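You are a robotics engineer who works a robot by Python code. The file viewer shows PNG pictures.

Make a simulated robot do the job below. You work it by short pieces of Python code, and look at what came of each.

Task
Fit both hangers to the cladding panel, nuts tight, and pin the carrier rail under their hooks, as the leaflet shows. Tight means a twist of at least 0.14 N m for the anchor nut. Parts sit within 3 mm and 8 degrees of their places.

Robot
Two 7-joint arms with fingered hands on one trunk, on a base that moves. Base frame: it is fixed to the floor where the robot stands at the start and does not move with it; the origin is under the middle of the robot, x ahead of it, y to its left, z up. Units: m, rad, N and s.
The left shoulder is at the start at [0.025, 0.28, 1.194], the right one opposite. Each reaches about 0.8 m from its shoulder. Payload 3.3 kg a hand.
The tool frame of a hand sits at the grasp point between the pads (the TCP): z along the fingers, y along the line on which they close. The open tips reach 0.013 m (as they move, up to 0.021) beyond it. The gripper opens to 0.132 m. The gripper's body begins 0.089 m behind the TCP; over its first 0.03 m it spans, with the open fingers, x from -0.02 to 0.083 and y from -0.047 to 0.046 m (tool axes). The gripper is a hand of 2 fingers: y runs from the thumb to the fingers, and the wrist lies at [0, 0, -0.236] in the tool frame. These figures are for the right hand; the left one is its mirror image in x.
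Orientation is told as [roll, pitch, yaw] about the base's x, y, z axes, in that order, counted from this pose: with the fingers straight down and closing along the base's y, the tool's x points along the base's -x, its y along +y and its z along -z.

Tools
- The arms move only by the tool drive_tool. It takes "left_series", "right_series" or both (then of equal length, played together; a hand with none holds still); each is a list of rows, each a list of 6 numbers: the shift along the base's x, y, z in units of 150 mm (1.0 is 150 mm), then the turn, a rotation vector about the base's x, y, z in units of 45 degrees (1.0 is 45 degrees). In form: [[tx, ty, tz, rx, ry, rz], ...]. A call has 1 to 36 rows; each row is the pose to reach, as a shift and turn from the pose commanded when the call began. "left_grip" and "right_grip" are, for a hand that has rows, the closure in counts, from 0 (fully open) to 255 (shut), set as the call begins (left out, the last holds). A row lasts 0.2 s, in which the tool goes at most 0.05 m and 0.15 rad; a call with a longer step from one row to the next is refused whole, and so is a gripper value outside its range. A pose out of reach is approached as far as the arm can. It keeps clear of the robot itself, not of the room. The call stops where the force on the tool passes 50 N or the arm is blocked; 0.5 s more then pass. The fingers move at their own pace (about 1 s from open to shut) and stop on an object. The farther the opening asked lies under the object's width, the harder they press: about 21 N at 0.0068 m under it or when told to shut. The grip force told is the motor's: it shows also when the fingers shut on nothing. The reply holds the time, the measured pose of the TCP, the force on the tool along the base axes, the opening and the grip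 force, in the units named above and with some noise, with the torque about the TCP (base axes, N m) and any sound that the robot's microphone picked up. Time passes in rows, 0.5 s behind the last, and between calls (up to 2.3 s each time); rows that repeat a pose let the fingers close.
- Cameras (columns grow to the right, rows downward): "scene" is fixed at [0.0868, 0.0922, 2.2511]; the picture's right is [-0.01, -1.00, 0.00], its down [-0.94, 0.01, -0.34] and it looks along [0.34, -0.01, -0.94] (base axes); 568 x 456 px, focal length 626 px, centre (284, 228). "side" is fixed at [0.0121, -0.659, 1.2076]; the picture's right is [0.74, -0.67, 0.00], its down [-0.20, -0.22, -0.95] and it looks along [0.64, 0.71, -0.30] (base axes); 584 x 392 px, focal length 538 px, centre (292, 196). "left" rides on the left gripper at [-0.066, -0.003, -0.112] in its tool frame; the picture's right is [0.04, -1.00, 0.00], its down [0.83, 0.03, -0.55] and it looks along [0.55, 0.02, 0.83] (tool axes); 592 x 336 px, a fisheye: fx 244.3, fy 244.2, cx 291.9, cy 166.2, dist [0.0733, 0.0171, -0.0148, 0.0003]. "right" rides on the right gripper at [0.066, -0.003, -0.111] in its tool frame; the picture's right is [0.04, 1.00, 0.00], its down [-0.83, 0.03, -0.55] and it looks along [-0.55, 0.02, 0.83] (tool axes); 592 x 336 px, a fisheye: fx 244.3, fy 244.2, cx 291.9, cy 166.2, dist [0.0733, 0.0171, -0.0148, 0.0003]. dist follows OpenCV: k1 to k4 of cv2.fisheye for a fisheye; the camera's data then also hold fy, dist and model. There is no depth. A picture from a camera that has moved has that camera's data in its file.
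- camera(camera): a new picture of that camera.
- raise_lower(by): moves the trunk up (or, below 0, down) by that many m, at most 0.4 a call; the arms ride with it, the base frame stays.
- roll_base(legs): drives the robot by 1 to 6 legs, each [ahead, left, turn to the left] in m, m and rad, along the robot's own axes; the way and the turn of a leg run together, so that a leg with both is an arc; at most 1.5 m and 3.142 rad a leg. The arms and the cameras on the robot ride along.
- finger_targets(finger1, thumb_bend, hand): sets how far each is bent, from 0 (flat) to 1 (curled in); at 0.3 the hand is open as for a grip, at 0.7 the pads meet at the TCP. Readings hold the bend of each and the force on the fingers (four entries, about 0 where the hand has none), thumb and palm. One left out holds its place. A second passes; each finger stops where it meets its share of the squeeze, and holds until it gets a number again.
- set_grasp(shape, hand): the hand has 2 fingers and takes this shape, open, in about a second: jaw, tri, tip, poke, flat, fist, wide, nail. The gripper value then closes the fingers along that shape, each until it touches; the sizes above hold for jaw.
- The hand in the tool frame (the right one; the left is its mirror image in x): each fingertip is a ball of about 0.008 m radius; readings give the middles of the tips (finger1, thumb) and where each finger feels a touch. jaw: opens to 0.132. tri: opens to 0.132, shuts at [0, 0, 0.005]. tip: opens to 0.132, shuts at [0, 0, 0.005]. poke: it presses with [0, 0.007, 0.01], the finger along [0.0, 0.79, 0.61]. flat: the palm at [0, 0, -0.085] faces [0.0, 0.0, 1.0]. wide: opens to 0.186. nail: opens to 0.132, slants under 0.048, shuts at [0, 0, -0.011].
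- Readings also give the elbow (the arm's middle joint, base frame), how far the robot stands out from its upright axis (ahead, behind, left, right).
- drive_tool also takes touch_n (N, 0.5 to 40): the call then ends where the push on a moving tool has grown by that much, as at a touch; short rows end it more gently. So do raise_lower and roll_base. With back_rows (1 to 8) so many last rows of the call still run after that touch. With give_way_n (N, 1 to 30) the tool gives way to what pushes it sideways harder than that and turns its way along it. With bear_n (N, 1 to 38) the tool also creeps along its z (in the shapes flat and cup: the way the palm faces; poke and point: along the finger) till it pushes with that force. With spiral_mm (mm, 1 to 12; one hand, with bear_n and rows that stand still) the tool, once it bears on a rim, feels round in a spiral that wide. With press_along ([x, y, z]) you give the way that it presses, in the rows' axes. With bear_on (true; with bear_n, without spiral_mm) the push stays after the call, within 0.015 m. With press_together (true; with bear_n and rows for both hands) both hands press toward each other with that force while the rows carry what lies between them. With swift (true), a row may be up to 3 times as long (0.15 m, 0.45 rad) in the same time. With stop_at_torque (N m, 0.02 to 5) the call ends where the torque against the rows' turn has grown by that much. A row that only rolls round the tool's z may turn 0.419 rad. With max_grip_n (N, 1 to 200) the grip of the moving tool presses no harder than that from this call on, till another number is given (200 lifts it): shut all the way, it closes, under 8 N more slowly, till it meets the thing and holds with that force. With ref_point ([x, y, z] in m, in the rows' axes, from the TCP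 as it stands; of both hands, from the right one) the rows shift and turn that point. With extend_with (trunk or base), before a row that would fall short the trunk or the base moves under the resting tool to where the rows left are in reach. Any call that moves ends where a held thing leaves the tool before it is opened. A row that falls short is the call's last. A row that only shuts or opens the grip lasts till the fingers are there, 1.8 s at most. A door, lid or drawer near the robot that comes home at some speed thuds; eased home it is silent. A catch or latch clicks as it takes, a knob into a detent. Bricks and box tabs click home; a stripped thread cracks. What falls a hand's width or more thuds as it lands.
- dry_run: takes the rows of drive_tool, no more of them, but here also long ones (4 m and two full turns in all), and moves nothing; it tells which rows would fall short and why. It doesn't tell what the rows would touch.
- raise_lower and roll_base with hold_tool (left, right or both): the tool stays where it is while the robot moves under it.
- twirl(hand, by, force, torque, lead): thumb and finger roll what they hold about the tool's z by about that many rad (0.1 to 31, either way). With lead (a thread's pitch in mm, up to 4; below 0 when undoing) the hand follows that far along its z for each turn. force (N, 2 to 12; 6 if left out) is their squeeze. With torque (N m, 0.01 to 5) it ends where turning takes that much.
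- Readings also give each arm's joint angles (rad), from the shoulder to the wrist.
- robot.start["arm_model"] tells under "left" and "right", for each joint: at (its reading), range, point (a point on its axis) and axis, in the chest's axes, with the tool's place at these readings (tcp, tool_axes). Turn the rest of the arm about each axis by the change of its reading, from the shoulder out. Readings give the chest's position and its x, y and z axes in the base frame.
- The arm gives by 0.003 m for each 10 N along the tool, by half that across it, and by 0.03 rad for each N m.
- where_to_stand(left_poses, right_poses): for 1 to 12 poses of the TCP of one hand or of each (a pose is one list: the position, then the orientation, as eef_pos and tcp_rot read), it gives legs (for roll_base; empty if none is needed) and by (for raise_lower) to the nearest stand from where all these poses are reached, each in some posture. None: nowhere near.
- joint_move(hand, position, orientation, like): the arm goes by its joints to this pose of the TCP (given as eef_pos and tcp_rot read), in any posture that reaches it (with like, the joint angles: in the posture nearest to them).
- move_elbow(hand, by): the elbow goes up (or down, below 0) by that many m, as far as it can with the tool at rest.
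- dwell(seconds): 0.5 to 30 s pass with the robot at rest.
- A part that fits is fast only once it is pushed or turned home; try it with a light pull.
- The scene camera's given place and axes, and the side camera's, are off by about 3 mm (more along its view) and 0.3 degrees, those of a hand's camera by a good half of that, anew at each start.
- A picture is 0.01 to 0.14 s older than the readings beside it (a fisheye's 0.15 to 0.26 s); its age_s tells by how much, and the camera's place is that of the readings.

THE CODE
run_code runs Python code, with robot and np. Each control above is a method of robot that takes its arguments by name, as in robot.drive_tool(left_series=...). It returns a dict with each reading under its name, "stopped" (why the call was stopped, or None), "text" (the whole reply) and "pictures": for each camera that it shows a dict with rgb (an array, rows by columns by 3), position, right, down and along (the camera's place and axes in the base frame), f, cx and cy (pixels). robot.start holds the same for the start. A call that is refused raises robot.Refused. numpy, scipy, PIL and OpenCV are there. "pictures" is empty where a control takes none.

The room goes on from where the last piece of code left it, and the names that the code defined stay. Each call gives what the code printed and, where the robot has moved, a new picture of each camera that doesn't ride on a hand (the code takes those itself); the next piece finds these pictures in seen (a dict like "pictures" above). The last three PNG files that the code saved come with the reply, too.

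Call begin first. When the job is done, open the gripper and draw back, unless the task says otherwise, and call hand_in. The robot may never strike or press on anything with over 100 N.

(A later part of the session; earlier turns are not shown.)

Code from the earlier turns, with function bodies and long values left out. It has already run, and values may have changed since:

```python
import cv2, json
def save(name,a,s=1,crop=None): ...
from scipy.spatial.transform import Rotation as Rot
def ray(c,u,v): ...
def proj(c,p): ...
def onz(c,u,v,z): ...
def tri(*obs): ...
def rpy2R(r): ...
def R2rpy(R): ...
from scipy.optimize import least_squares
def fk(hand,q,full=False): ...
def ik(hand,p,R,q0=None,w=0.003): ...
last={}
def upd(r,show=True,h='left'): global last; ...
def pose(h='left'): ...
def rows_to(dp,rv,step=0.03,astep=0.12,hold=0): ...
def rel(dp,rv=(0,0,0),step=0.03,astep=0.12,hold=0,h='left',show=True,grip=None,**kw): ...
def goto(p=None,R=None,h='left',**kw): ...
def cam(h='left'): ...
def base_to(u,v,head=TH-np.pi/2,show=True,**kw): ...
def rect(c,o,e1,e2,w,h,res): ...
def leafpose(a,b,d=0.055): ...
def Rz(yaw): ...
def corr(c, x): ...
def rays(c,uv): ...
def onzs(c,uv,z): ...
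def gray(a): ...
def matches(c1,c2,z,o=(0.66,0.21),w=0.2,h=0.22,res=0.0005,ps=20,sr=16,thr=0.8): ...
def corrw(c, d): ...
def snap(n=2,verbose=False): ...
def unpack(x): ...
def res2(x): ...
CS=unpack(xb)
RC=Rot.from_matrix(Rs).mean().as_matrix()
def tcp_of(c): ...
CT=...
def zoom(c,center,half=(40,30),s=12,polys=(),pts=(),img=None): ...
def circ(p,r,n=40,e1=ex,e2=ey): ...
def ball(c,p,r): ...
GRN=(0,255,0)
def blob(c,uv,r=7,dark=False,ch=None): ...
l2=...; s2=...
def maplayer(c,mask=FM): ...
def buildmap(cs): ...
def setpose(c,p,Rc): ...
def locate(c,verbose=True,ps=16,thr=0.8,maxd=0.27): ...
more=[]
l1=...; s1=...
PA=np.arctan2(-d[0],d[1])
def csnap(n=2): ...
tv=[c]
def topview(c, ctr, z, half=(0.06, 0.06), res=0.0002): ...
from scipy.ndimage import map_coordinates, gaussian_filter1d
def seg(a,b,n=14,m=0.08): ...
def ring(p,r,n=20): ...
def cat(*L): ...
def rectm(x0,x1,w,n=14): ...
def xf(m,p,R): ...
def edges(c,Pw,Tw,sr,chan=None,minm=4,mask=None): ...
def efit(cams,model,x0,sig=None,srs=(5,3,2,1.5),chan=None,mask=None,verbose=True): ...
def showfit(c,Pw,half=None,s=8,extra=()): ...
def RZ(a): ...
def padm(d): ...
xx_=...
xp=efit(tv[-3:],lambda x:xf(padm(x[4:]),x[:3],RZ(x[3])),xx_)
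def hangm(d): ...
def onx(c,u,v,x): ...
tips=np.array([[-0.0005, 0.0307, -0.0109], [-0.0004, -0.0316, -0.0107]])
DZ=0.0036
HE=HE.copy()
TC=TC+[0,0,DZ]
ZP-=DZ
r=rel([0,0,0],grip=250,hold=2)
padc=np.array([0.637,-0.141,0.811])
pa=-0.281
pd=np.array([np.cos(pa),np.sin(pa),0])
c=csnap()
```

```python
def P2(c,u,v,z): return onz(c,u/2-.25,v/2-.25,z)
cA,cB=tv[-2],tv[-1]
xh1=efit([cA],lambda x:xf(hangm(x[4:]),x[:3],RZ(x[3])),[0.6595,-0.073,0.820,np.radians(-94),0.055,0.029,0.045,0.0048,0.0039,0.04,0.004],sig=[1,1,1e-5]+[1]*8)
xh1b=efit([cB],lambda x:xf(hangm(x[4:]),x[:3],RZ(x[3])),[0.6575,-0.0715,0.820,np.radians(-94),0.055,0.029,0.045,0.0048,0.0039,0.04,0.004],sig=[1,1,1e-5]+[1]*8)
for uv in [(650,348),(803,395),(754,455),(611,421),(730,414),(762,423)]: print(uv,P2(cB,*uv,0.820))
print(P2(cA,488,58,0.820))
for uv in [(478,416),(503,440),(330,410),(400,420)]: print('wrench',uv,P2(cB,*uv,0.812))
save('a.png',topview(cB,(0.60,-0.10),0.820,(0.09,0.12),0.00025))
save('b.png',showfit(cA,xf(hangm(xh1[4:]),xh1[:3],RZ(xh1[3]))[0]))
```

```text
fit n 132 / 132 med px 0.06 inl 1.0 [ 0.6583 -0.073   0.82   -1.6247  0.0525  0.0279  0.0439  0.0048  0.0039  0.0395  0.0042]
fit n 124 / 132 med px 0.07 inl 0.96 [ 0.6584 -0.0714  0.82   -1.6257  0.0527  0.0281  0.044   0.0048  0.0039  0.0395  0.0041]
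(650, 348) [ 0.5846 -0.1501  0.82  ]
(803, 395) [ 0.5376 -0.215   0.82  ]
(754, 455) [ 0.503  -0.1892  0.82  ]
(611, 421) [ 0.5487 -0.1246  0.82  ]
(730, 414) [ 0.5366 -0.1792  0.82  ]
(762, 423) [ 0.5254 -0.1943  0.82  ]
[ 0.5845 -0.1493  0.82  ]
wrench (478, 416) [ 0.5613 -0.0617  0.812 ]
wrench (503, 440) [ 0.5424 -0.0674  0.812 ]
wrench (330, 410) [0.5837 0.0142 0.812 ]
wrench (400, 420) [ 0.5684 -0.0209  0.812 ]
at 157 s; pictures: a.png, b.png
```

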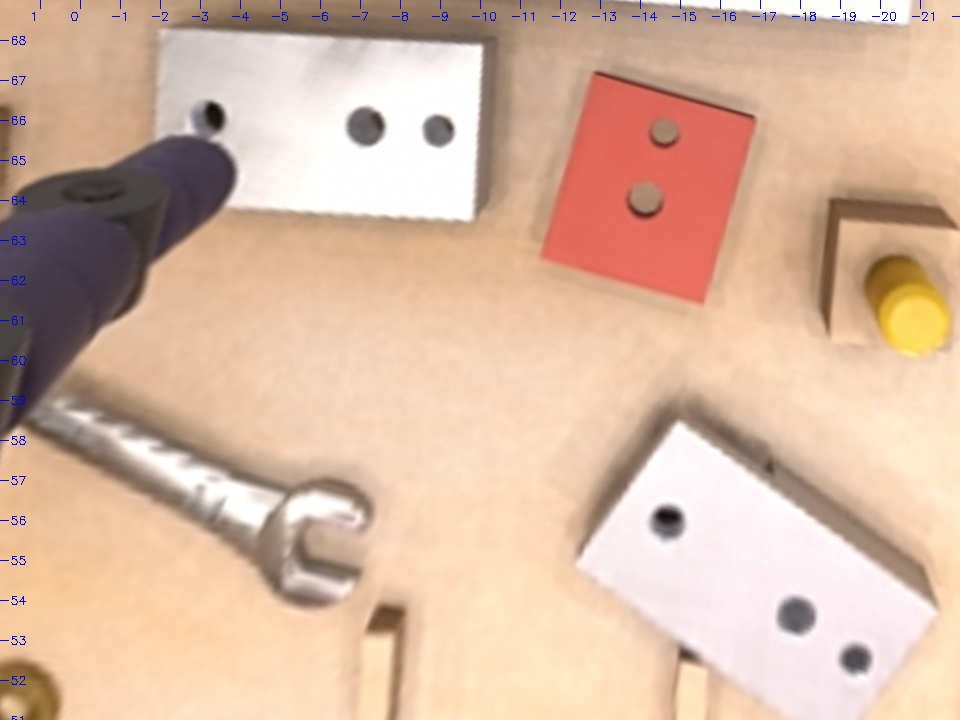

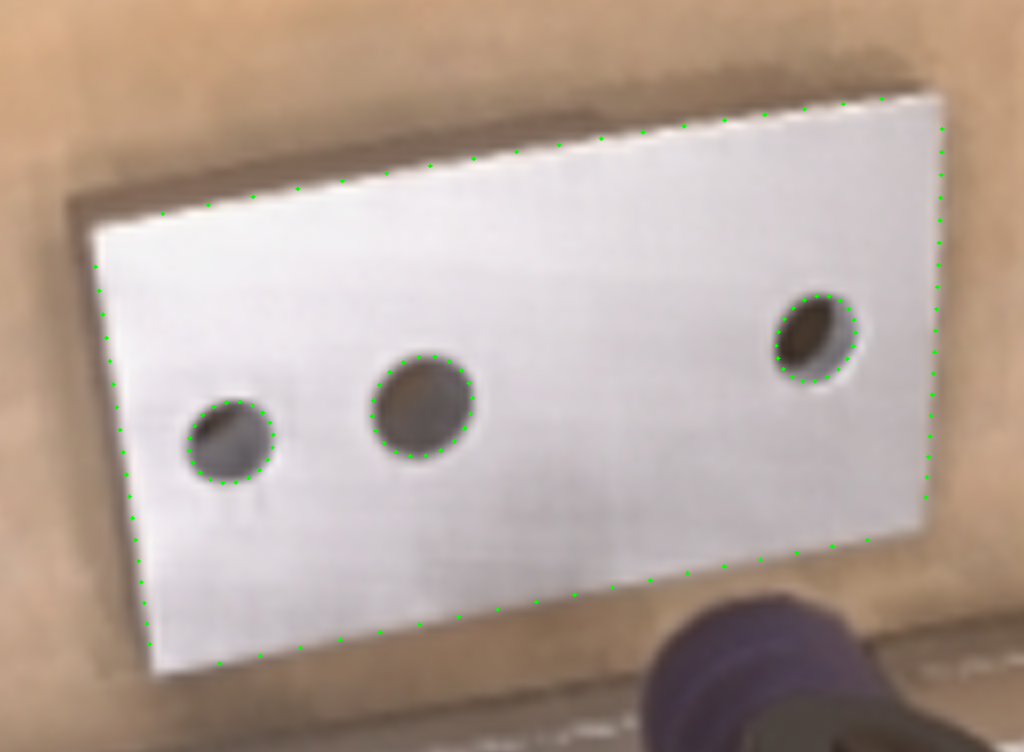

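```python
r=rel([0,0,-0.018],step=0.002,touch_n=2);print(r['left_fingertips'],r['left_finger forces'])
r=rel([-0.030,0.0175,0],step=0.004,bear_n=3)
c=csnap();save('a.png',c['rgb'],2);print(tcp_of(c)[0])
```

```text
t 159.1 stop: stopped in row 7 (left hand): the force on the tool changed by as much as was asked; the commanded pose now lies on the row's line, as far along as the tool got p [0.6405, -0.1413, 0.8276] rot [0.0, -0.001, -0.281] F [-0.6, -0.7, 2.1] T [-0.02, 0.02, 0.01] w 0.0026 g 0.1
    ["left joints allow a turn about the tool's z of: [1.745, -4.538]", "stopped in row 7 (left hand): the force on the tool changed by as much as was asked; the commanded pose now lies on the row's line, as far along as the tool got"]
[[0.0003, 0.0092, 0.0047], [-0.0002, -0.0108, 0.0058]] [0.1, 0.1, 0.0, 0.0, 2.1, 0.0]
t 161.4 stop: None p [0.6106, -0.1235, 0.827] rot [0.0, -0.001, -0.279] F [-0.2, -0.2, 2.3] T [-0.04, 0.0, 0.0] w 0.003 g 0.1
    ["left joints allow a turn about the tool's z of: [1.745, -4.363]"]
[ 0.6117 -0.1241  0.8264]
at 162 s; pictures: scene, side, a.png
```

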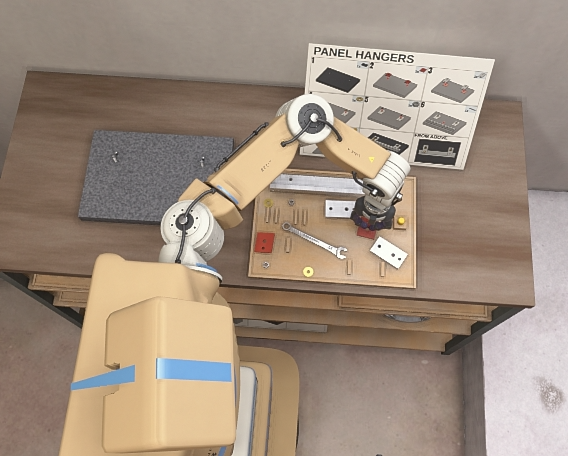

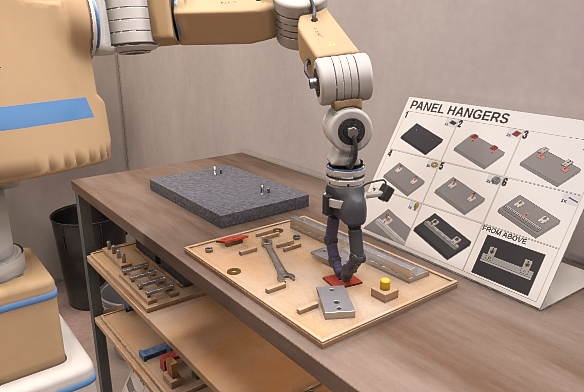

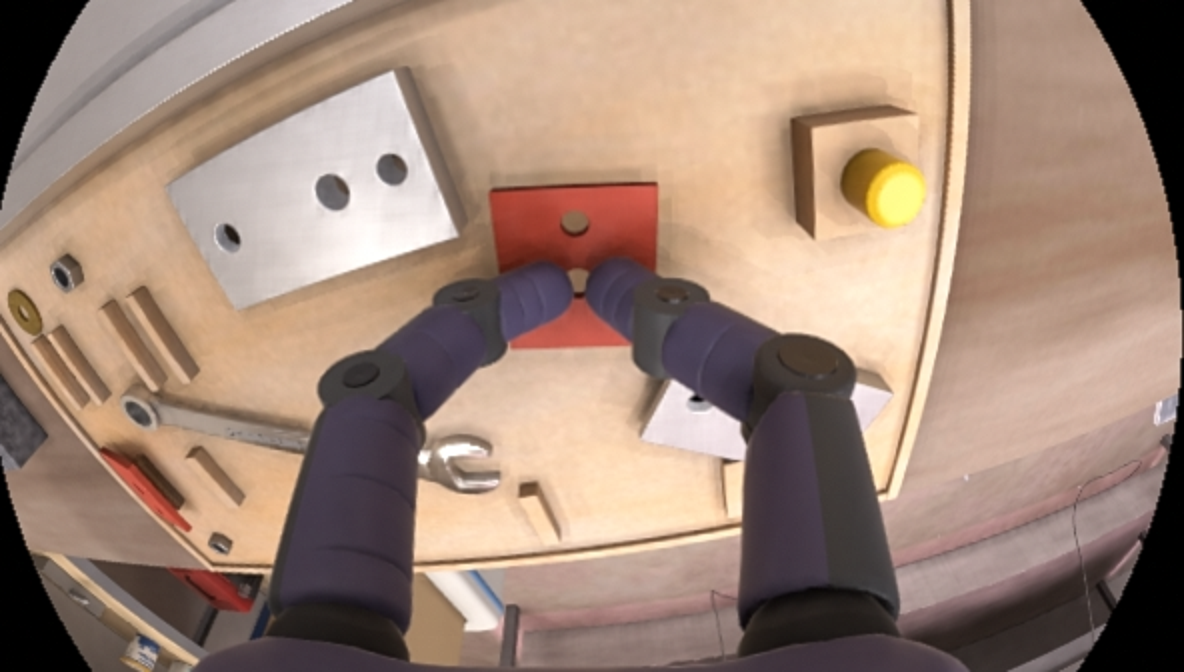

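```python
r=rel([-0.010,0.0095,0],step=0.004,bear_n=3)
r=rel([0.0,0.045,0],step=0.005,bear_n=3)
r=rel([0,0,0.045],step=0.015)
upd(robot.set_grasp(shape='nail',hand='left'))
r=rel([0,0,0],grip=163,hold=6);print(r['left_fingertips'])
goto(None,Rz(np.radians(74)),show=False)
goto(None,Rz(np.pi-0.281))
c=csnap();save('a.png',c['rgb'],2);print(last['left_joint angles'],last['left_fingertips'],last['left_width'])
```

```text
t 163.6 stop: None p [0.6, -0.1143, 0.8278] rot [0.0, -0.002, -0.281] F [1.1, 0.1, 3.0] T [-0.03, 0.02, 0.02] w 0.0031 g 0.0
    ["left joints allow a turn about the tool's z of: [1.92, -4.363]"]
t 165.9 stop: None p [0.6005, -0.0685, 0.8263] rot [0.0, -0.001, -0.281] F [-0.4, 0.0, 1.0] T [0.01, -0.03, -0.04] w 0.0045 g 0.0
    ["left joints allow a turn about the tool's z of: [1.92, -4.189]"]
t 166.9 stop: None p [0.6003, -0.0691, 0.8737] rot [-0.002, -0.001, -0.281] F [-0.5, 0.2, -0.2] T [0.0, -0.01, -0.01] w 0.0015 g 0.0
    ["left joints allow a turn about the tool's z of: [1.92, -4.014]"]
t 167.8 stop: None p [0.5994, -0.0698, 0.8712] rot [0.001, -0.001, -0.281] F [1.1, -0.7, -0.8] T [0.0, -0.03, 0.01] w 0.1226 g 0.0
t 171.0 stop: None p [0.5994, -0.0698, 0.8712] rot [0.001, -0.001, -0.281] F [-0.2, 0.4, -0.7] T [-0.01, 0.02, 0.03] w 0.0491 g 0.1
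    ["left joints allow a turn about the tool's z of: [1.92, -4.014]"]
[[0.0, 0.0308, -0.0098], [-0.0005, -0.0316, -0.0118]]
t 177.6 stop: None p [0.5997, -0.0698, 0.8697] rot [-0.002, 0.001, 2.855] F [-0.2, 1.0, 0.7] T [-0.02, 0.01, -0.02] w 0.0491 g 0.2
    ["left joints allow a turn about the tool's z of: [5.061, -0.873]"]
[1.703, 1.187, -1.916, 1.838, -1.326, -0.024, 2.012] [[0.0, 0.0308, -0.0098], [-0.0005, -0.0316, -0.0118]] 0.0491
at 179 s; pictures: scene, side, a.png
```

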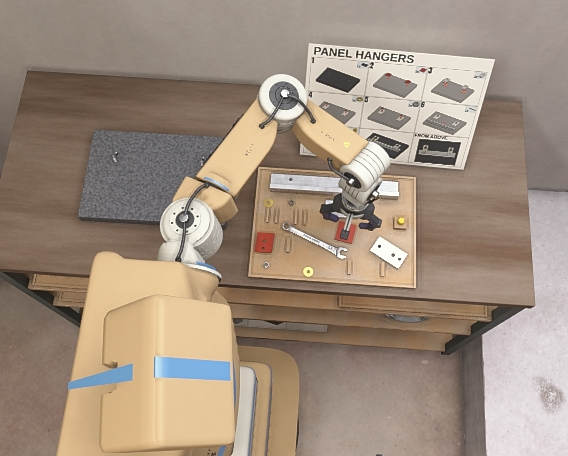

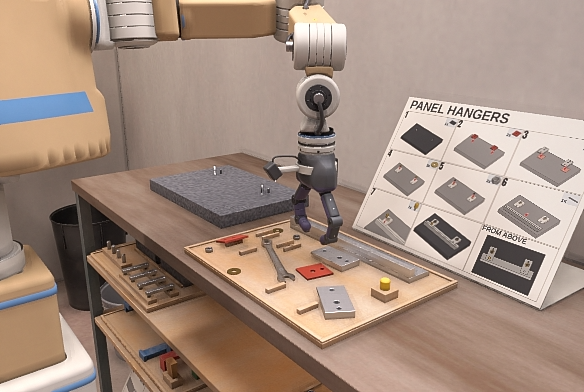

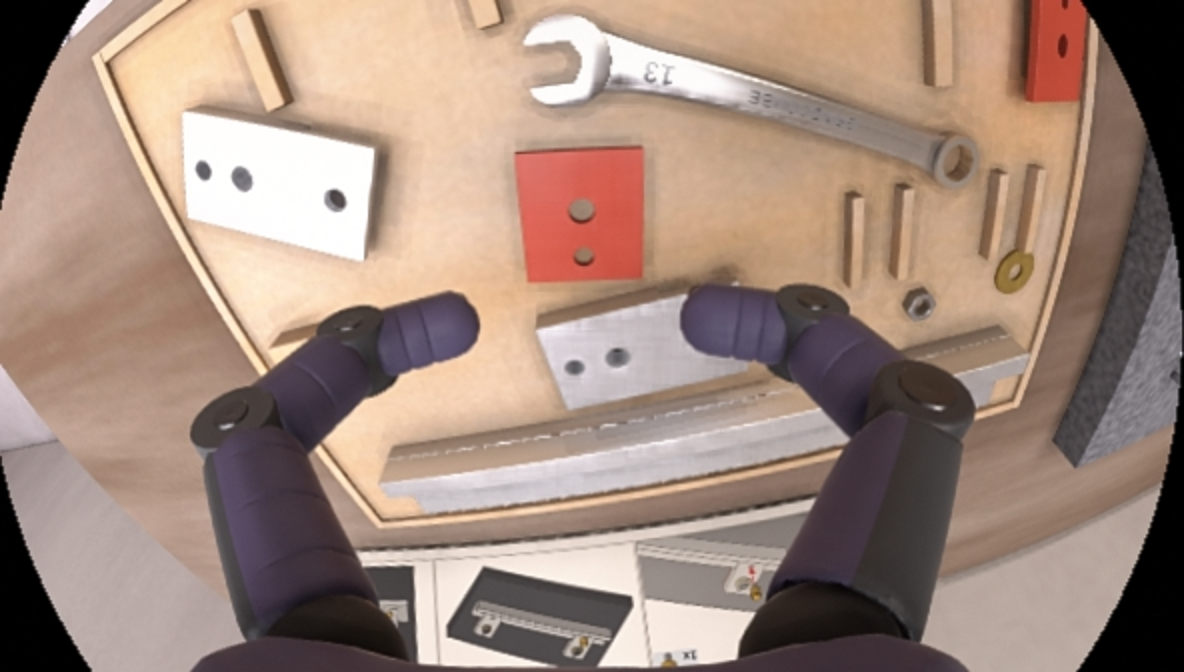

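```python
def relto(c,p=None,R=None,**kw):
    p0,Rc=c['loc'] if 'loc' in c else tcp_of(c)
    dp=np.zeros(3) if p is None else np.array(p)-p0
    rv=np.zeros(3) if R is None else Rot.from_matrix(R@Rc.T).as_rotvec()
    return rel(dp,rv,**kw)
redch=lambda a:a[...,0]*1.0-a[...,1]*1.0
x=efit([c],lambda x:xf(padm(x[4:]),x[:3],RZ(x[3])),[*P2(c,582,209,0.8125)[:2],0.8125,-0.28,0.0225,0.028,0.0445,0.0048,0.0039],sig=[1,1,1e-5]+[1]*6,chan=redch)
PADD=x[4:].copy()
pd=RZ(x[3])[:,0];ctr=x[:3]+pd*(PADD[1]-PADD[0])/2
print(ctr,tcp_of(c)[0])
tgt=ctr+[0,0,0.012]
relto(c,tgt,Rz(x[3]+np.pi),step=0.01)
c=csnap();save('a.png',c['rgb'],2)
x=efit([c],lambda x:xf(padm(x[4:]),x[:3],RZ(x[3])),x,sig=[1,1,1e-5]+[1]*6,chan=redch)
p0,Rc=tcp_of(c);ctr=x[:3]+RZ(x[3])[:,0]*(x[5]-x[4])/2;print('ctr in tool',Rc.T@(ctr-p0),R2rpy(Rc),x[3]+np.pi)
save('b.png',showfit(c,xf(padm(x[4:]),x[:3],RZ(x[3]))[0],(75,55),7))
```

```text
fit n 96 / 96 med px 0.05 inl 1.0 [ 0.5982 -0.0673  0.8125 -0.2836  0.0222  0.0282  0.0441  0.0044  0.0035]
[ 0.6011 -0.0682  0.8125] [ 0.6008 -0.0693  0.871 ]
t 179.9 stop: None p [0.6024, -0.0682, 0.8244] rot [-0.004, 0.001, 2.853] F [-0.2, 0.1, 0.2] T [0.03, -0.01, 0.01] w 0.0491 g 0.0
    ["left joints allow a turn about the tool's z of: [5.061, -1.047]"]
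fit n 96 / 96 med px 0.06 inl 1.0 [ 0.5979 -0.0682  0.8125 -0.2859  0.0222  0.0282  0.0441  0.0045  0.0036]
ctr in tool [-0.0008  0.0008  0.0117] [-0.003  -0.0017  2.8528] 2.855700324480661
at 181 s; pictures: scene, side, a.png, b.png
```

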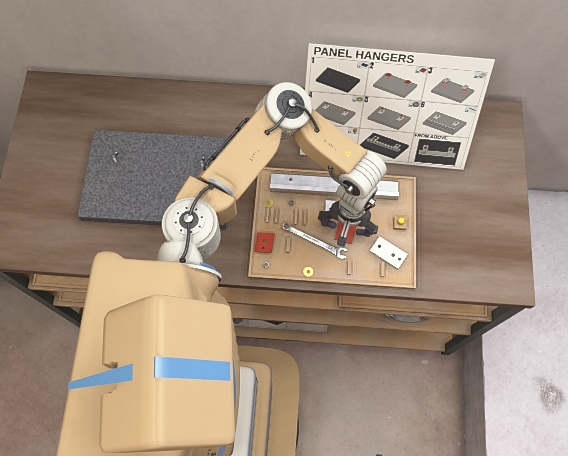

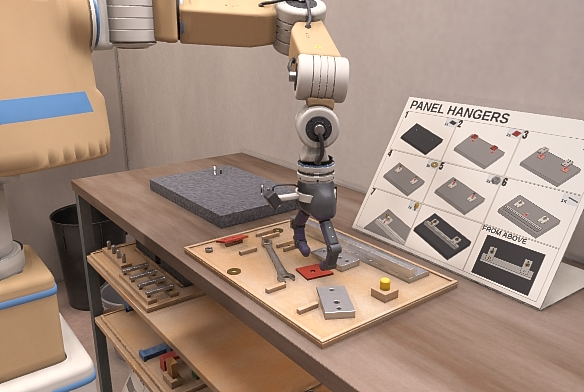

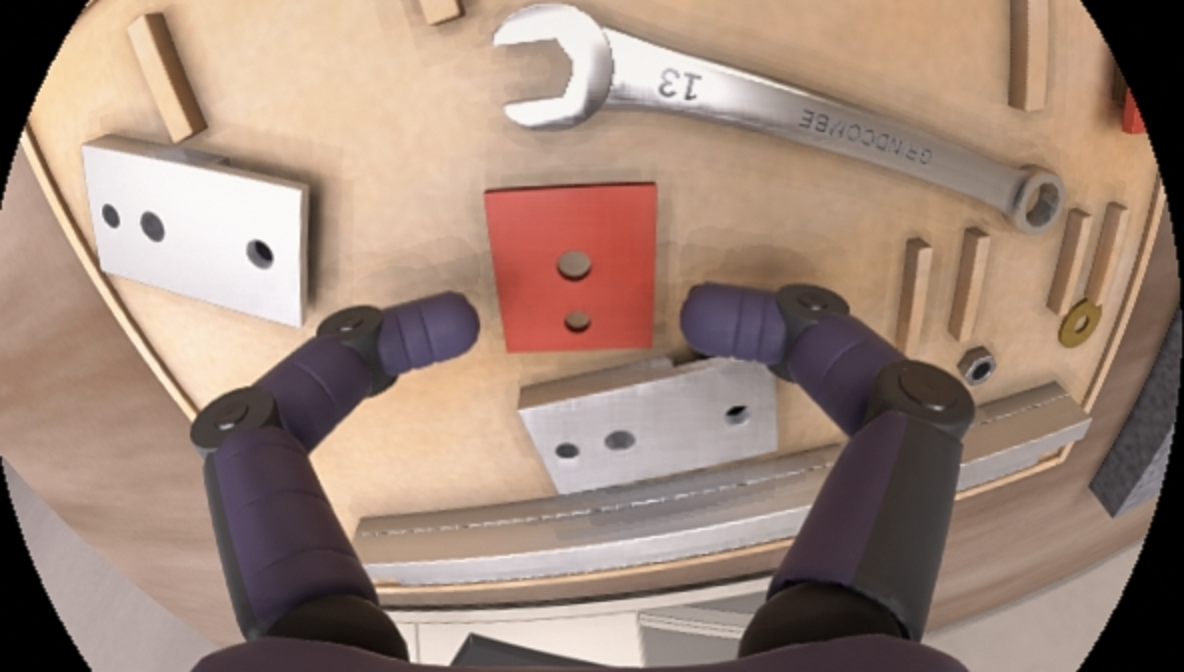

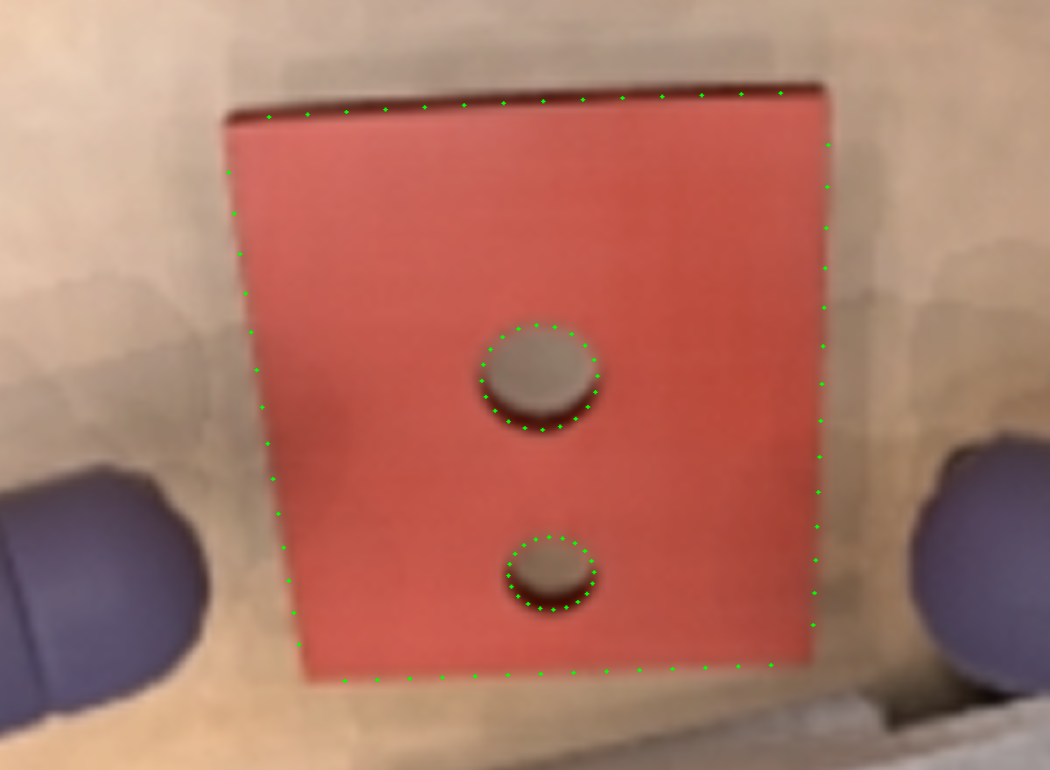

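```python
rel(Rc@np.array([-0.0008,0.0012,0])+[0,0,-0.008],step=0.004)
r=rel([0,0,-0.016],step=0.0015,touch_n=2.5);print(r['left_fingertips'],r['left_finger forces'])
c=csnap();print(tcp_of(c)[0]);save('a.png',zoom(c,(290,150),(90,55),6))
r=rel([0,0,0],hold=6,grip=255,max_grip_n=5,bear_n=3);print(r['left_fingertips'],r['left_finger forces'])
c=csnap();save('b.png',zoom(c,(290,150),(90,55),6))
r=rel([0,0,0.016],step=0.004);print(r['left_fingertips'],r['left_finger forces'])
c=csnap();save('c.png',zoom(c,(290,150),(90,55),6))
```

```text
t 181.9 stop: None p [0.601, -0.0689, 0.8169] rot [-0.002, 0.001, 2.853] F [0.2, 0.0, -0.2] T [0.02, -0.04, 0.0] w 0.0491 g 0.0
    ["left joints allow a turn about the tool's z of: [5.061, -1.047]"]
t 184.4 stop: stopped in row 10 (left hand): the force on the tool changed by as much as was asked; the commanded pose now lies on the row's line, as far along as the tool got p [0.5983, -0.0691, 0.8064] rot [-0.002, 0.0, 2.853] F [-1.1, -0.4, 0.2] T [0.0, -0.01, 0.03] w 0.0486 g 0.0
    ["left joints allow a turn about the tool's z of: [5.061, -1.047]", "stopped in row 10 (left hand): the force on the tool changed by as much as was asked; the commanded pose now lies on the row's line, as far along as the tool got"]
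[[0.0006, 0.0311, -0.0113], [0.0002, -0.0311, -0.0123]] [0.2, 0.1, 0.1, 0.0, 0.1, 0.0]
[ 0.5978 -0.0694  0.8075]
t 187.6 stop: None p [0.5985, -0.0689, 0.8066] rot [-0.002, 0.001, 2.855] F [-0.3, -0.7, 3.1] T [-0.01, 0.01, 0.01] w 0.038 g 5.4
    ["left joints allow a turn about the tool's z of: [5.061, -1.047]"]
[[-0.0002, 0.0264, -0.0108], [0.0, -0.027, -0.0114]] [4.8, 0.1, 0.0, 0.0, 5.2, 0.0]
t 189.7 stop: None p [0.5999, -0.0682, 0.8206] rot [0.0, 0.001, 2.853] F [0.1, 0.4, 0.2] T [-0.02, 0.01, -0.02] w 0.0371 g 5.4
    ["left joints allow a turn about the tool's z of: [5.061, -1.047]"]
[[-0.0003, 0.0267, -0.0108], [0.0, -0.0266, -0.0121]] [3.9, 0.1, 0.0, 0.1, 4.1, 0.0]
at 191 s; pictures: scene, side, a.png, b.png, c.png
```

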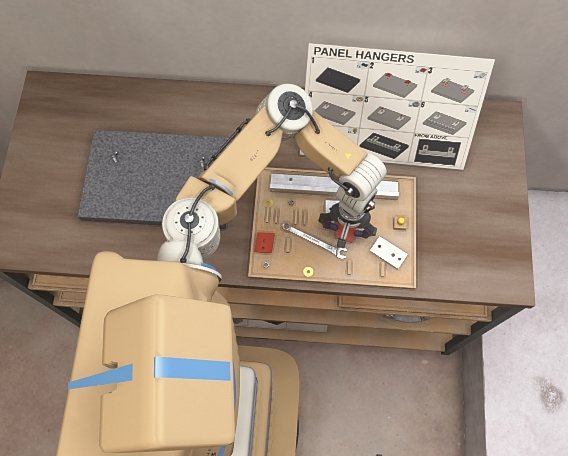

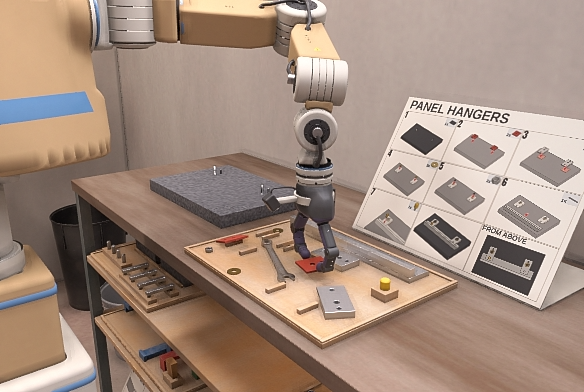

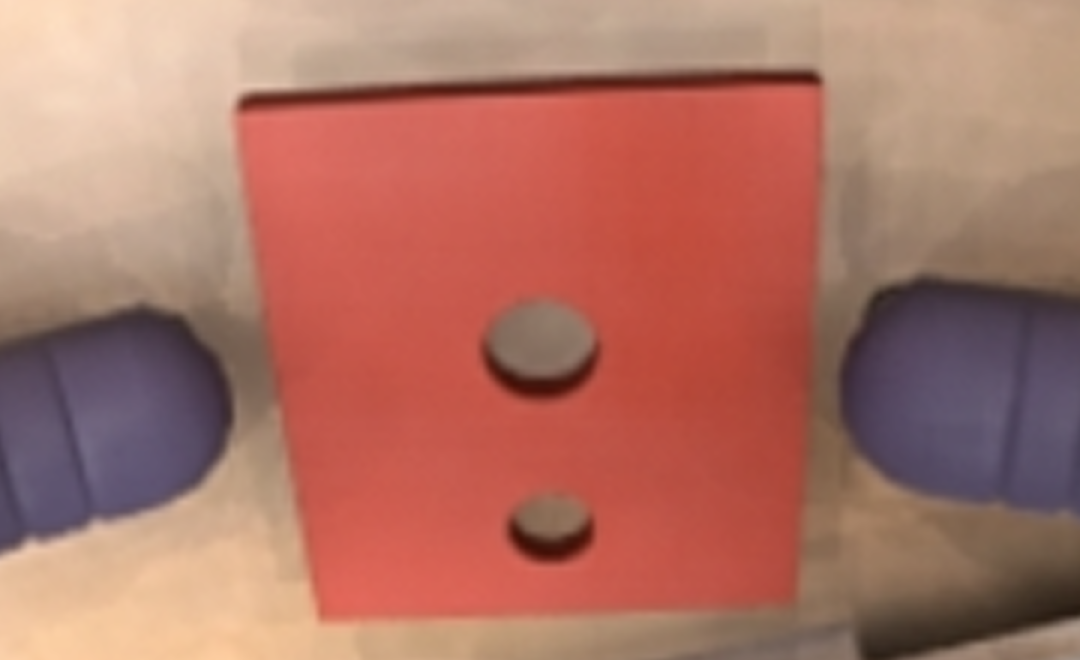

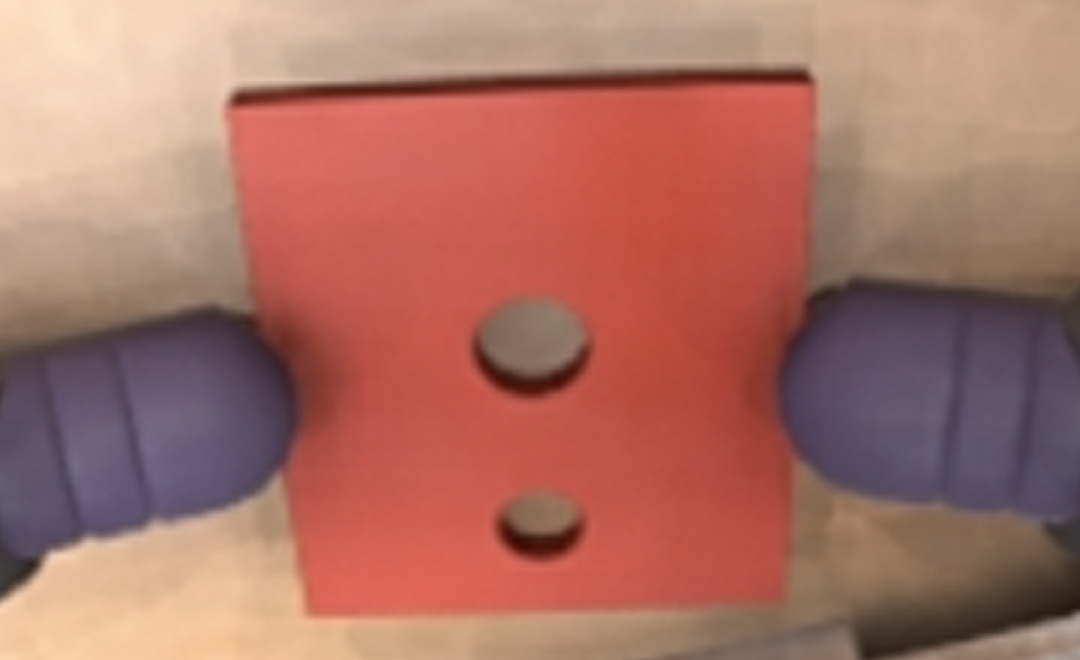

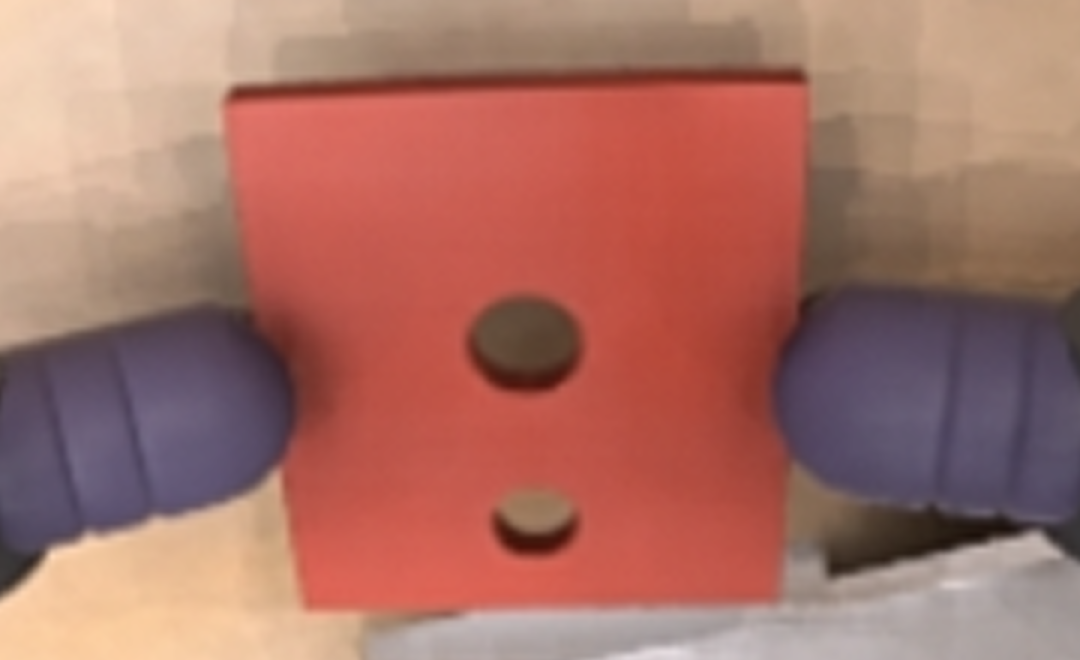

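```python
def pose6(x): return x[:3],Rot.from_rotvec(x[3:6]).as_matrix()@np.diag([1,-1,-1.])   # part frame in the tool frame
def inhand(c,model,x0,sig,**kw):
    ct={**CT,'rgb':c['rgb']}
    x=efit([ct],lambda x:xf(model,*pose6(x)),x0,sig=sig,**kw);return x,ct
def notfinger(c,grow=2):
    a=c['rgb'].astype(float);m=((a[...,2]-a[...,1])>8)&(a[...,2]>a[...,0])&(a.mean(2)<150)&((a[...,2]-a[...,1])>0.14*a[...,1])
    m=cv2.morphologyEx(m.astype(np.uint8),cv2.MORPH_OPEN,np.ones((3,3)))
    return 1-cv2.dilate(m,np.ones((2*grow+1,2*grow+1)))
rel([0,0,0.06],step=0.012)
c=csnap()
PADM=padm(PADD)
xin,ct=inhand(c,PADM,[-0.002,0,-0.006,0,0,0],[1,1,1,1,1,1],chan=redch,mask=notfinger(c))
goto([0.66,-0.07,0.895],Rz(PA+np.pi),step=0.015)
base_to(0.155,0.70)
goto([s2[0]+0.002,s2[1],0.885],step=0.015)
c=locate(snap())
xin,ct=inhand(c,PADM,xin,[1,1,1,1,1,1],chan=redch,mask=notfinger(c))
save('a.png',c['rgb'],2);save('b.png',showfit(ct,xf(PADM,*pose6(xin))[0],(75,55),7))
```

```text
t 192.2 stop: None p [0.5992, -0.0668, 0.8808] rot [-0.002, 0.0, 2.853] F [0.4, -0.1, -1.0] T [-0.01, 0.02, 0.02] w 0.0372 g 5.1
    ["left joints allow a turn about the tool's z of: [5.061, -0.873]"]
fit n 88 / 96 med px 0.17 inl 0.94 [-0.0021  0.0004 -0.0054  0.0164  0.0225  0.0045]
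t 195.0 stop: stopped in row 5 (left hand): the held thing left the tool; the commanded pose is now the measured one p [0.6601, -0.0718, 0.8961] rot [0.004, -0.007, 3.062] F [-0.2, -0.2, -0.8] T [-0.03, 0.04, -0.01] w 0.0216 g 0.1
    ["left joints allow a turn about the tool's z of: [5.061, -1.047]", 'stopped in row 5 (left hand): the held thing left the tool; the commanded pose is now the measured one']
t 197.8 stop: None p [0.6939, 0.3158, 0.8961] rot [0.003, -0.009, 3.066] F [0.3, 0.1, -0.4] T [0.0, 0.0, -0.04] w 0.0004 g 5.2
base u,v,head 0.14952175265989517 0.7017114403239504 -1.661
t 199.8 stop: None p [0.7784, 0.2816, 0.8841] rot [0.003, -0.009, 3.064] F [-0.4, -0.2, 0.0] T [-0.02, 0.0, 0.03] w 0.0004 g 4.7
    ["left joints allow a turn about the tool's z of: [4.712, -1.571]"]
loc n 633 med 0.023 tcp [0.7776 0.282  0.8837] [ 0.0057 -0.0068  3.0644] read-loc [ 0.8608 -0.4342  0.2799]
numpy/_core/fromnumeric.py:3860: RuntimeWarning: Mean of empty slice.
  return _methods._mean(a, axis=axis, dtype=dtype,
numpy/_core/_methods.py:144: RuntimeWarning: invalid value encountered in scalar divide
  ret = ret.dtype.type(ret / rcount)
code25:35: RuntimeWarning: Mean of empty slice.
  print('fit n',okall.sum(),'/',len(okall),'med px',np.median(rr).round(2),'inl',(rr<0.6).mean().round(2),x)
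fit n 0 / 96 med px nan inl nan [-0.0021  0.0004 -0.0054  0.0164  0.0225  0.0045]
at 201 s; pictures: scene, side, a.png, b.png
```

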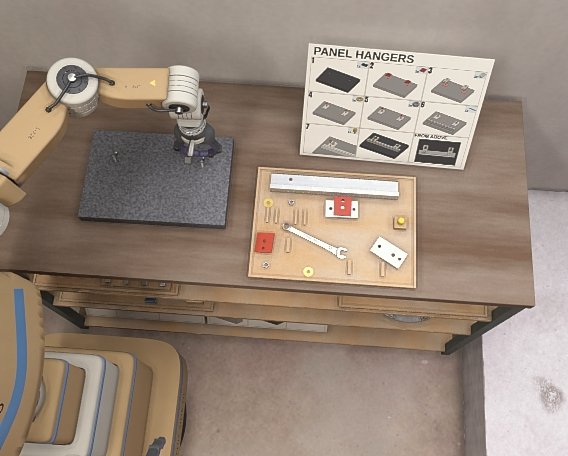

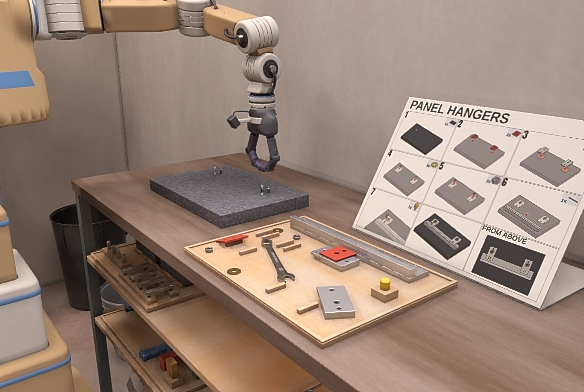

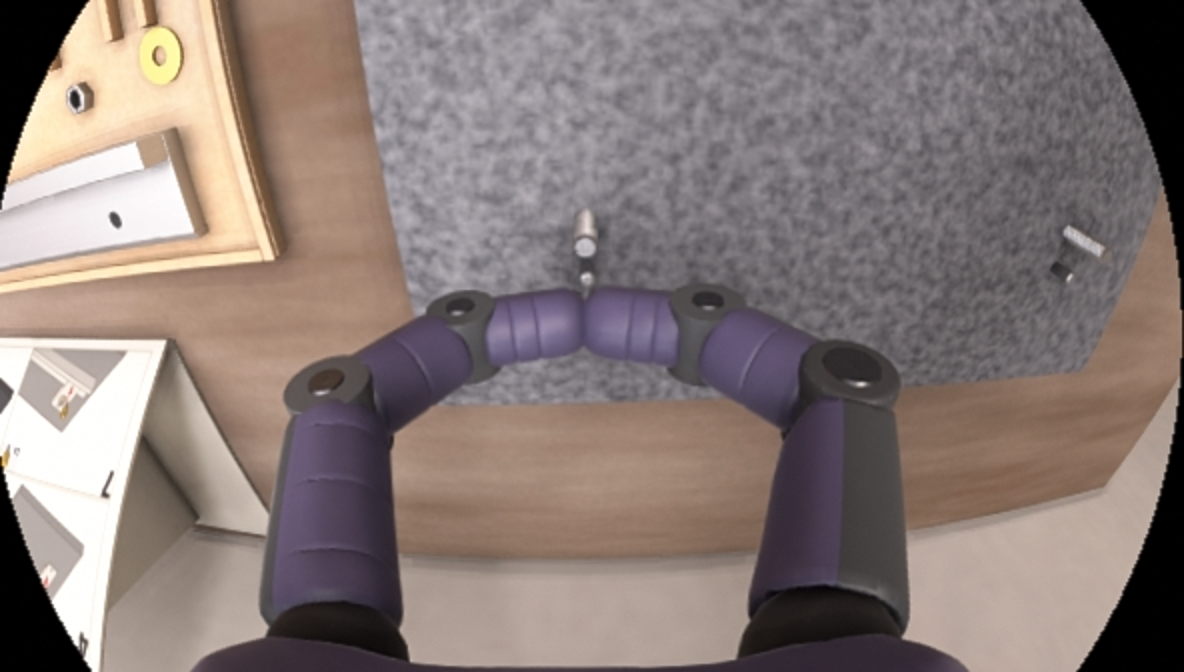

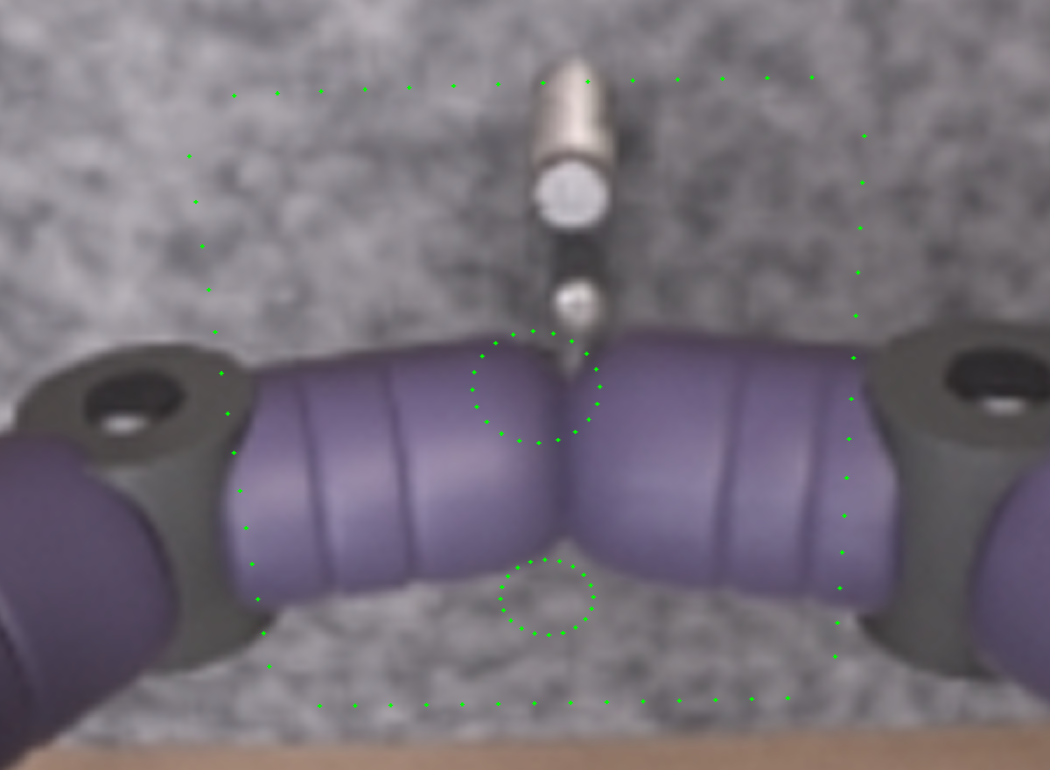

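```python
_upd=upd
def upd(r,show=True,h='left'):
    global last
    if 'left_eef_pos' in r: last=r
    if show or r['stopped']:
        print('t',r.get('clock'),'p',r[h+'_eef_pos'],'rot',r[h+'_tcp_rot'],'F',r[h+'_wrist_force'],'T',r[h+'_ft_torque'],'w',r[h+'_width'],'g',r[h+'_grasp_force'])
    ex_=[l for l in r['text'].split('\n') if not l.startswith(('clock','left_','right_','trunk travel','robot x','stands out','chest ','left joints allow'))]
    if ex_: print('   ',ex_)
    if r['stopped'] and 'as much as was asked' not in r['stopped'] and STRICT: raise RuntimeError(r['stopped'])
    return r
STRICT=True
rel([0,0,0.02])
upd(robot.set_grasp(shape='jaw',hand='left'))
goto([0.72,0.30,0.90])
base_to(0.155,0.32)
r=rel([0,0,0],grip=150,hold=5);print(r['left_fingertips'])
goto([0.655,-0.07,0.875],Rz(PA+np.pi))
c=csnap();save('a.png',c['rgb'],2);save('b.png',seen['side']['rgb'],8,(290,215,400,290));save('c.png',cam('side')['rgb'],8,(290,185,400,290))
```

```text
t 201.4 p [0.7775, 0.2822, 0.9033] rot [0.005, -0.009, 3.066] F [-0.3, -0.4, 0.4] T [0.02, 0.0, 0.0] w 0.0004 g 5.0
t 202.3 p [0.7779, 0.2825, 0.9028] rot [0.003, -0.009, 3.064] F [0.4, -0.3, 0.5] T [0.0, -0.06, 0.01] w 0.1249 g 0.0
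t 203.4 p [0.7217, 0.3009, 0.9029] rot [0.003, -0.002, 3.067] F [-0.6, -0.2, 0.9] T [0.02, 0.02, 0.02] w 0.1315 g 0.0
t 206.6 p [0.692, -0.0763, 0.9023] rot [0.003, -0.007, 3.061] F [0.4, -0.4, 0.1] T [0.02, -0.02, 0.0] w 0.1315 g 0.2
base u,v,head 0.15746089727626517 0.3238292232473059 -1.656
t 209.3 p [0.6912, -0.0758, 0.903] rot [0.003, -0.007, 3.061] F [0.6, 0.1, 0.6] T [0.02, -0.01, -0.01] w 0.0544 g 0.1
[[0.0001, 0.0345, 0.005], [0.0001, -0.0361, 0.0048]]
t 210.7 p [0.6549, -0.0708, 0.8756] rot [0.001, 0.001, 3.061] F [-0.1, -0.3, 0.0] T [0.03, -0.01, 0.02] w 0.0544 g 0.1
at 212 s; pictures: scene, side, a.png, b.png, c.png
```

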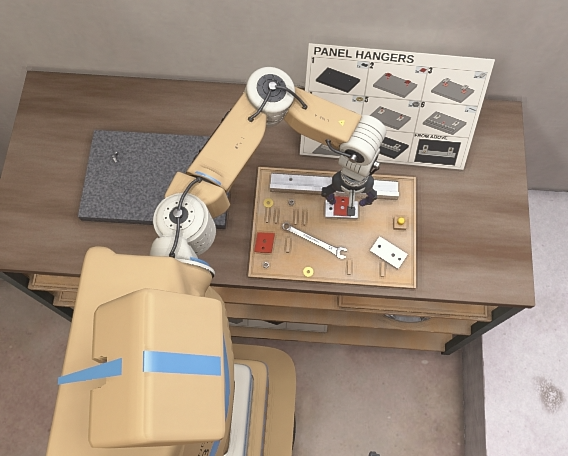

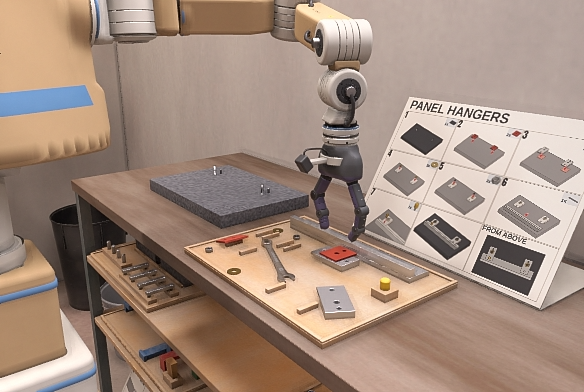

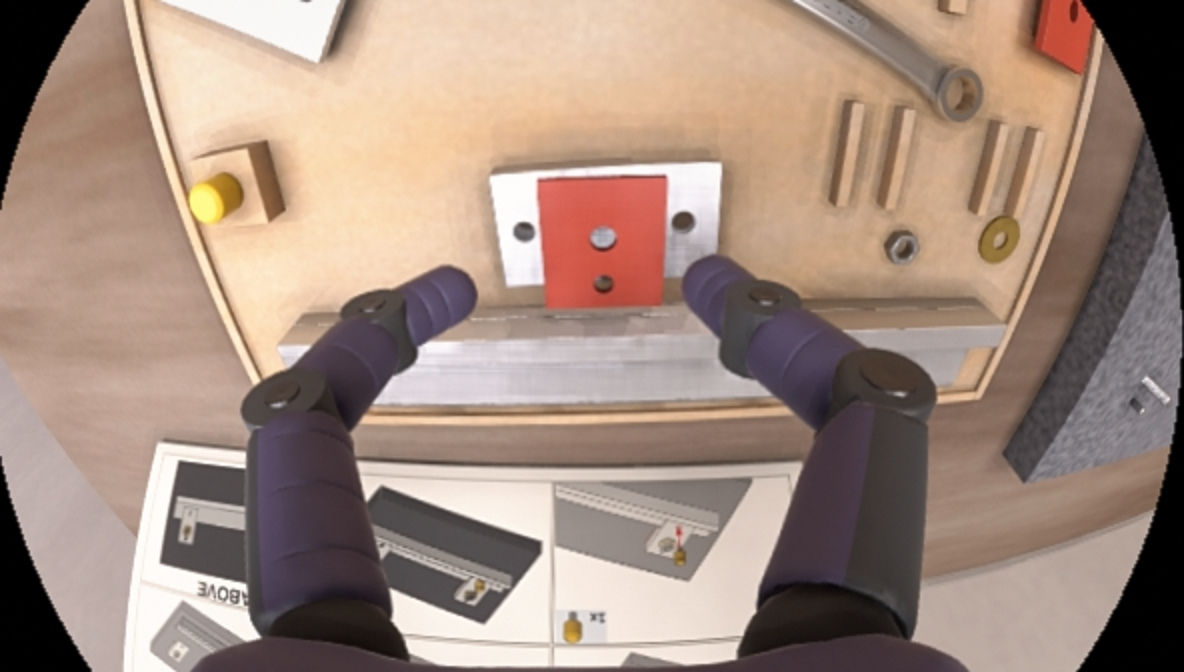

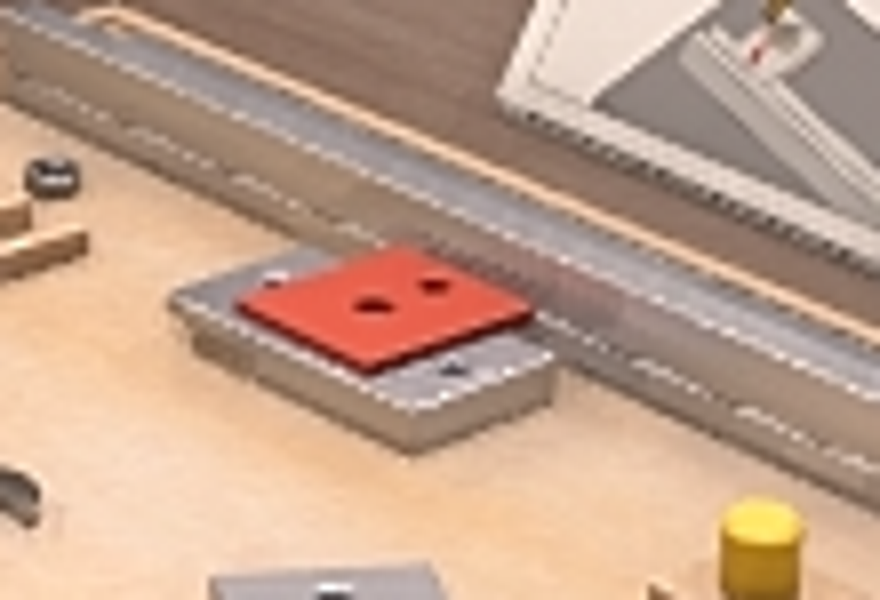

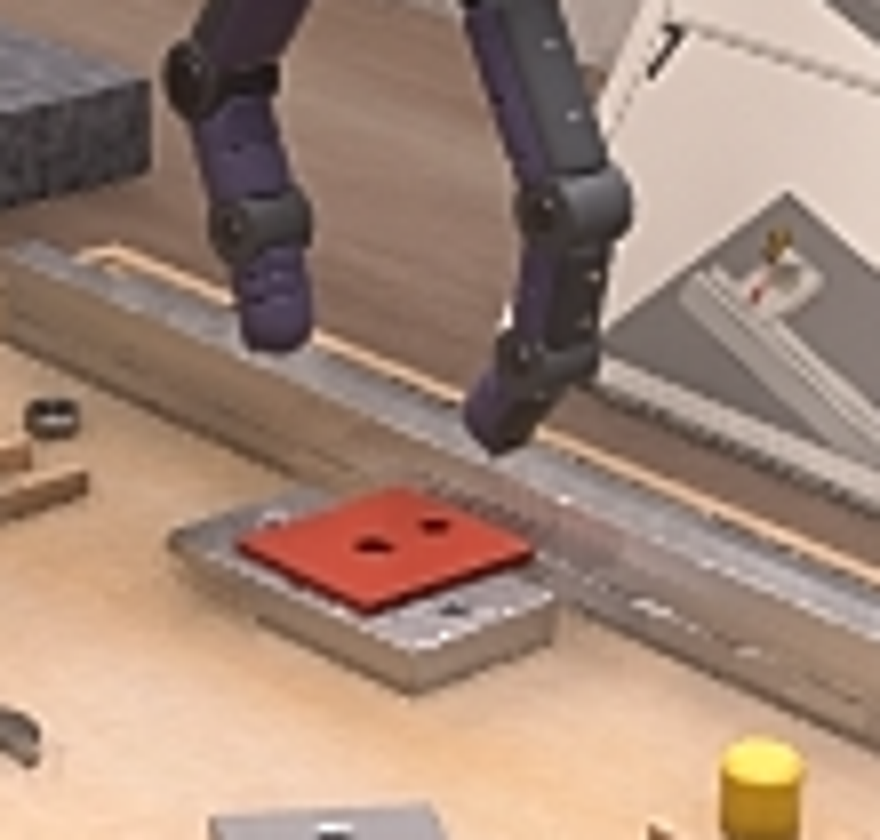

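```python
x=efit([c],lambda x:xf(PADM,x[:3],RZ(x[3])),[*P2(c,603,237,0.8225)[:2],0.8225,-0.06],chan=redch)
upd(robot.set_grasp(shape='nail',hand='left'),False)
r=rel([0,0,0],grip=162,hold=8);print(r['left_fingertips'])
pd=RZ(x[3])[:,0];ctr=x[:3]+pd*0.004
relto(c,ctr+[0,0,0.006],Rz(x[3]+np.pi),step=0.01)
c=csnap()
x=efit([c],lambda x:xf(PADM,x[:3],RZ(x[3])),x,chan=redch,mask=notfinger(c))
p0,Rc=tcp_of(c);ctr=x[:3]+RZ(x[3])[:,0]*0.004;print('ctr in tool',Rc.T@(ctr-p0),R2rpy(Rc),x[3]+np.pi)
save('b.png',showfit(c,xf(PADM,x[:3],RZ(x[3]))[0],(90,55),6))
```

```text
fit n 96 / 96 med px 0.12 inl 1.0 [ 0.6609 -0.0625  0.8258 -0.0878]
t 216.2 p [0.6554, -0.0697, 0.8761] rot [0.001, 0.001, 3.061] F [0.0, 0.0, -0.2] T [0.01, 0.0, -0.01] w 0.0487 g 0.1
[[-0.0004, 0.0314, -0.0112], [0.0004, -0.0332, -0.0114]]
t 217.7 p [0.6654, -0.0613, 0.8295] rot [-0.003, 0.001, 3.06] F [0.6, 0.6, 0.2] T [0.01, -0.05, 0.0] w 0.0487 g 0.0
fit n 96 / 96 med px 0.14 inl 0.98 [ 0.6614 -0.0632  0.8263 -0.0855]
ctr in tool [0.0004 0.001  0.0051] [-0.0019  0.0012  3.0596] 3.056138328802055
at 219 s; pictures: scene, side, b.png
```

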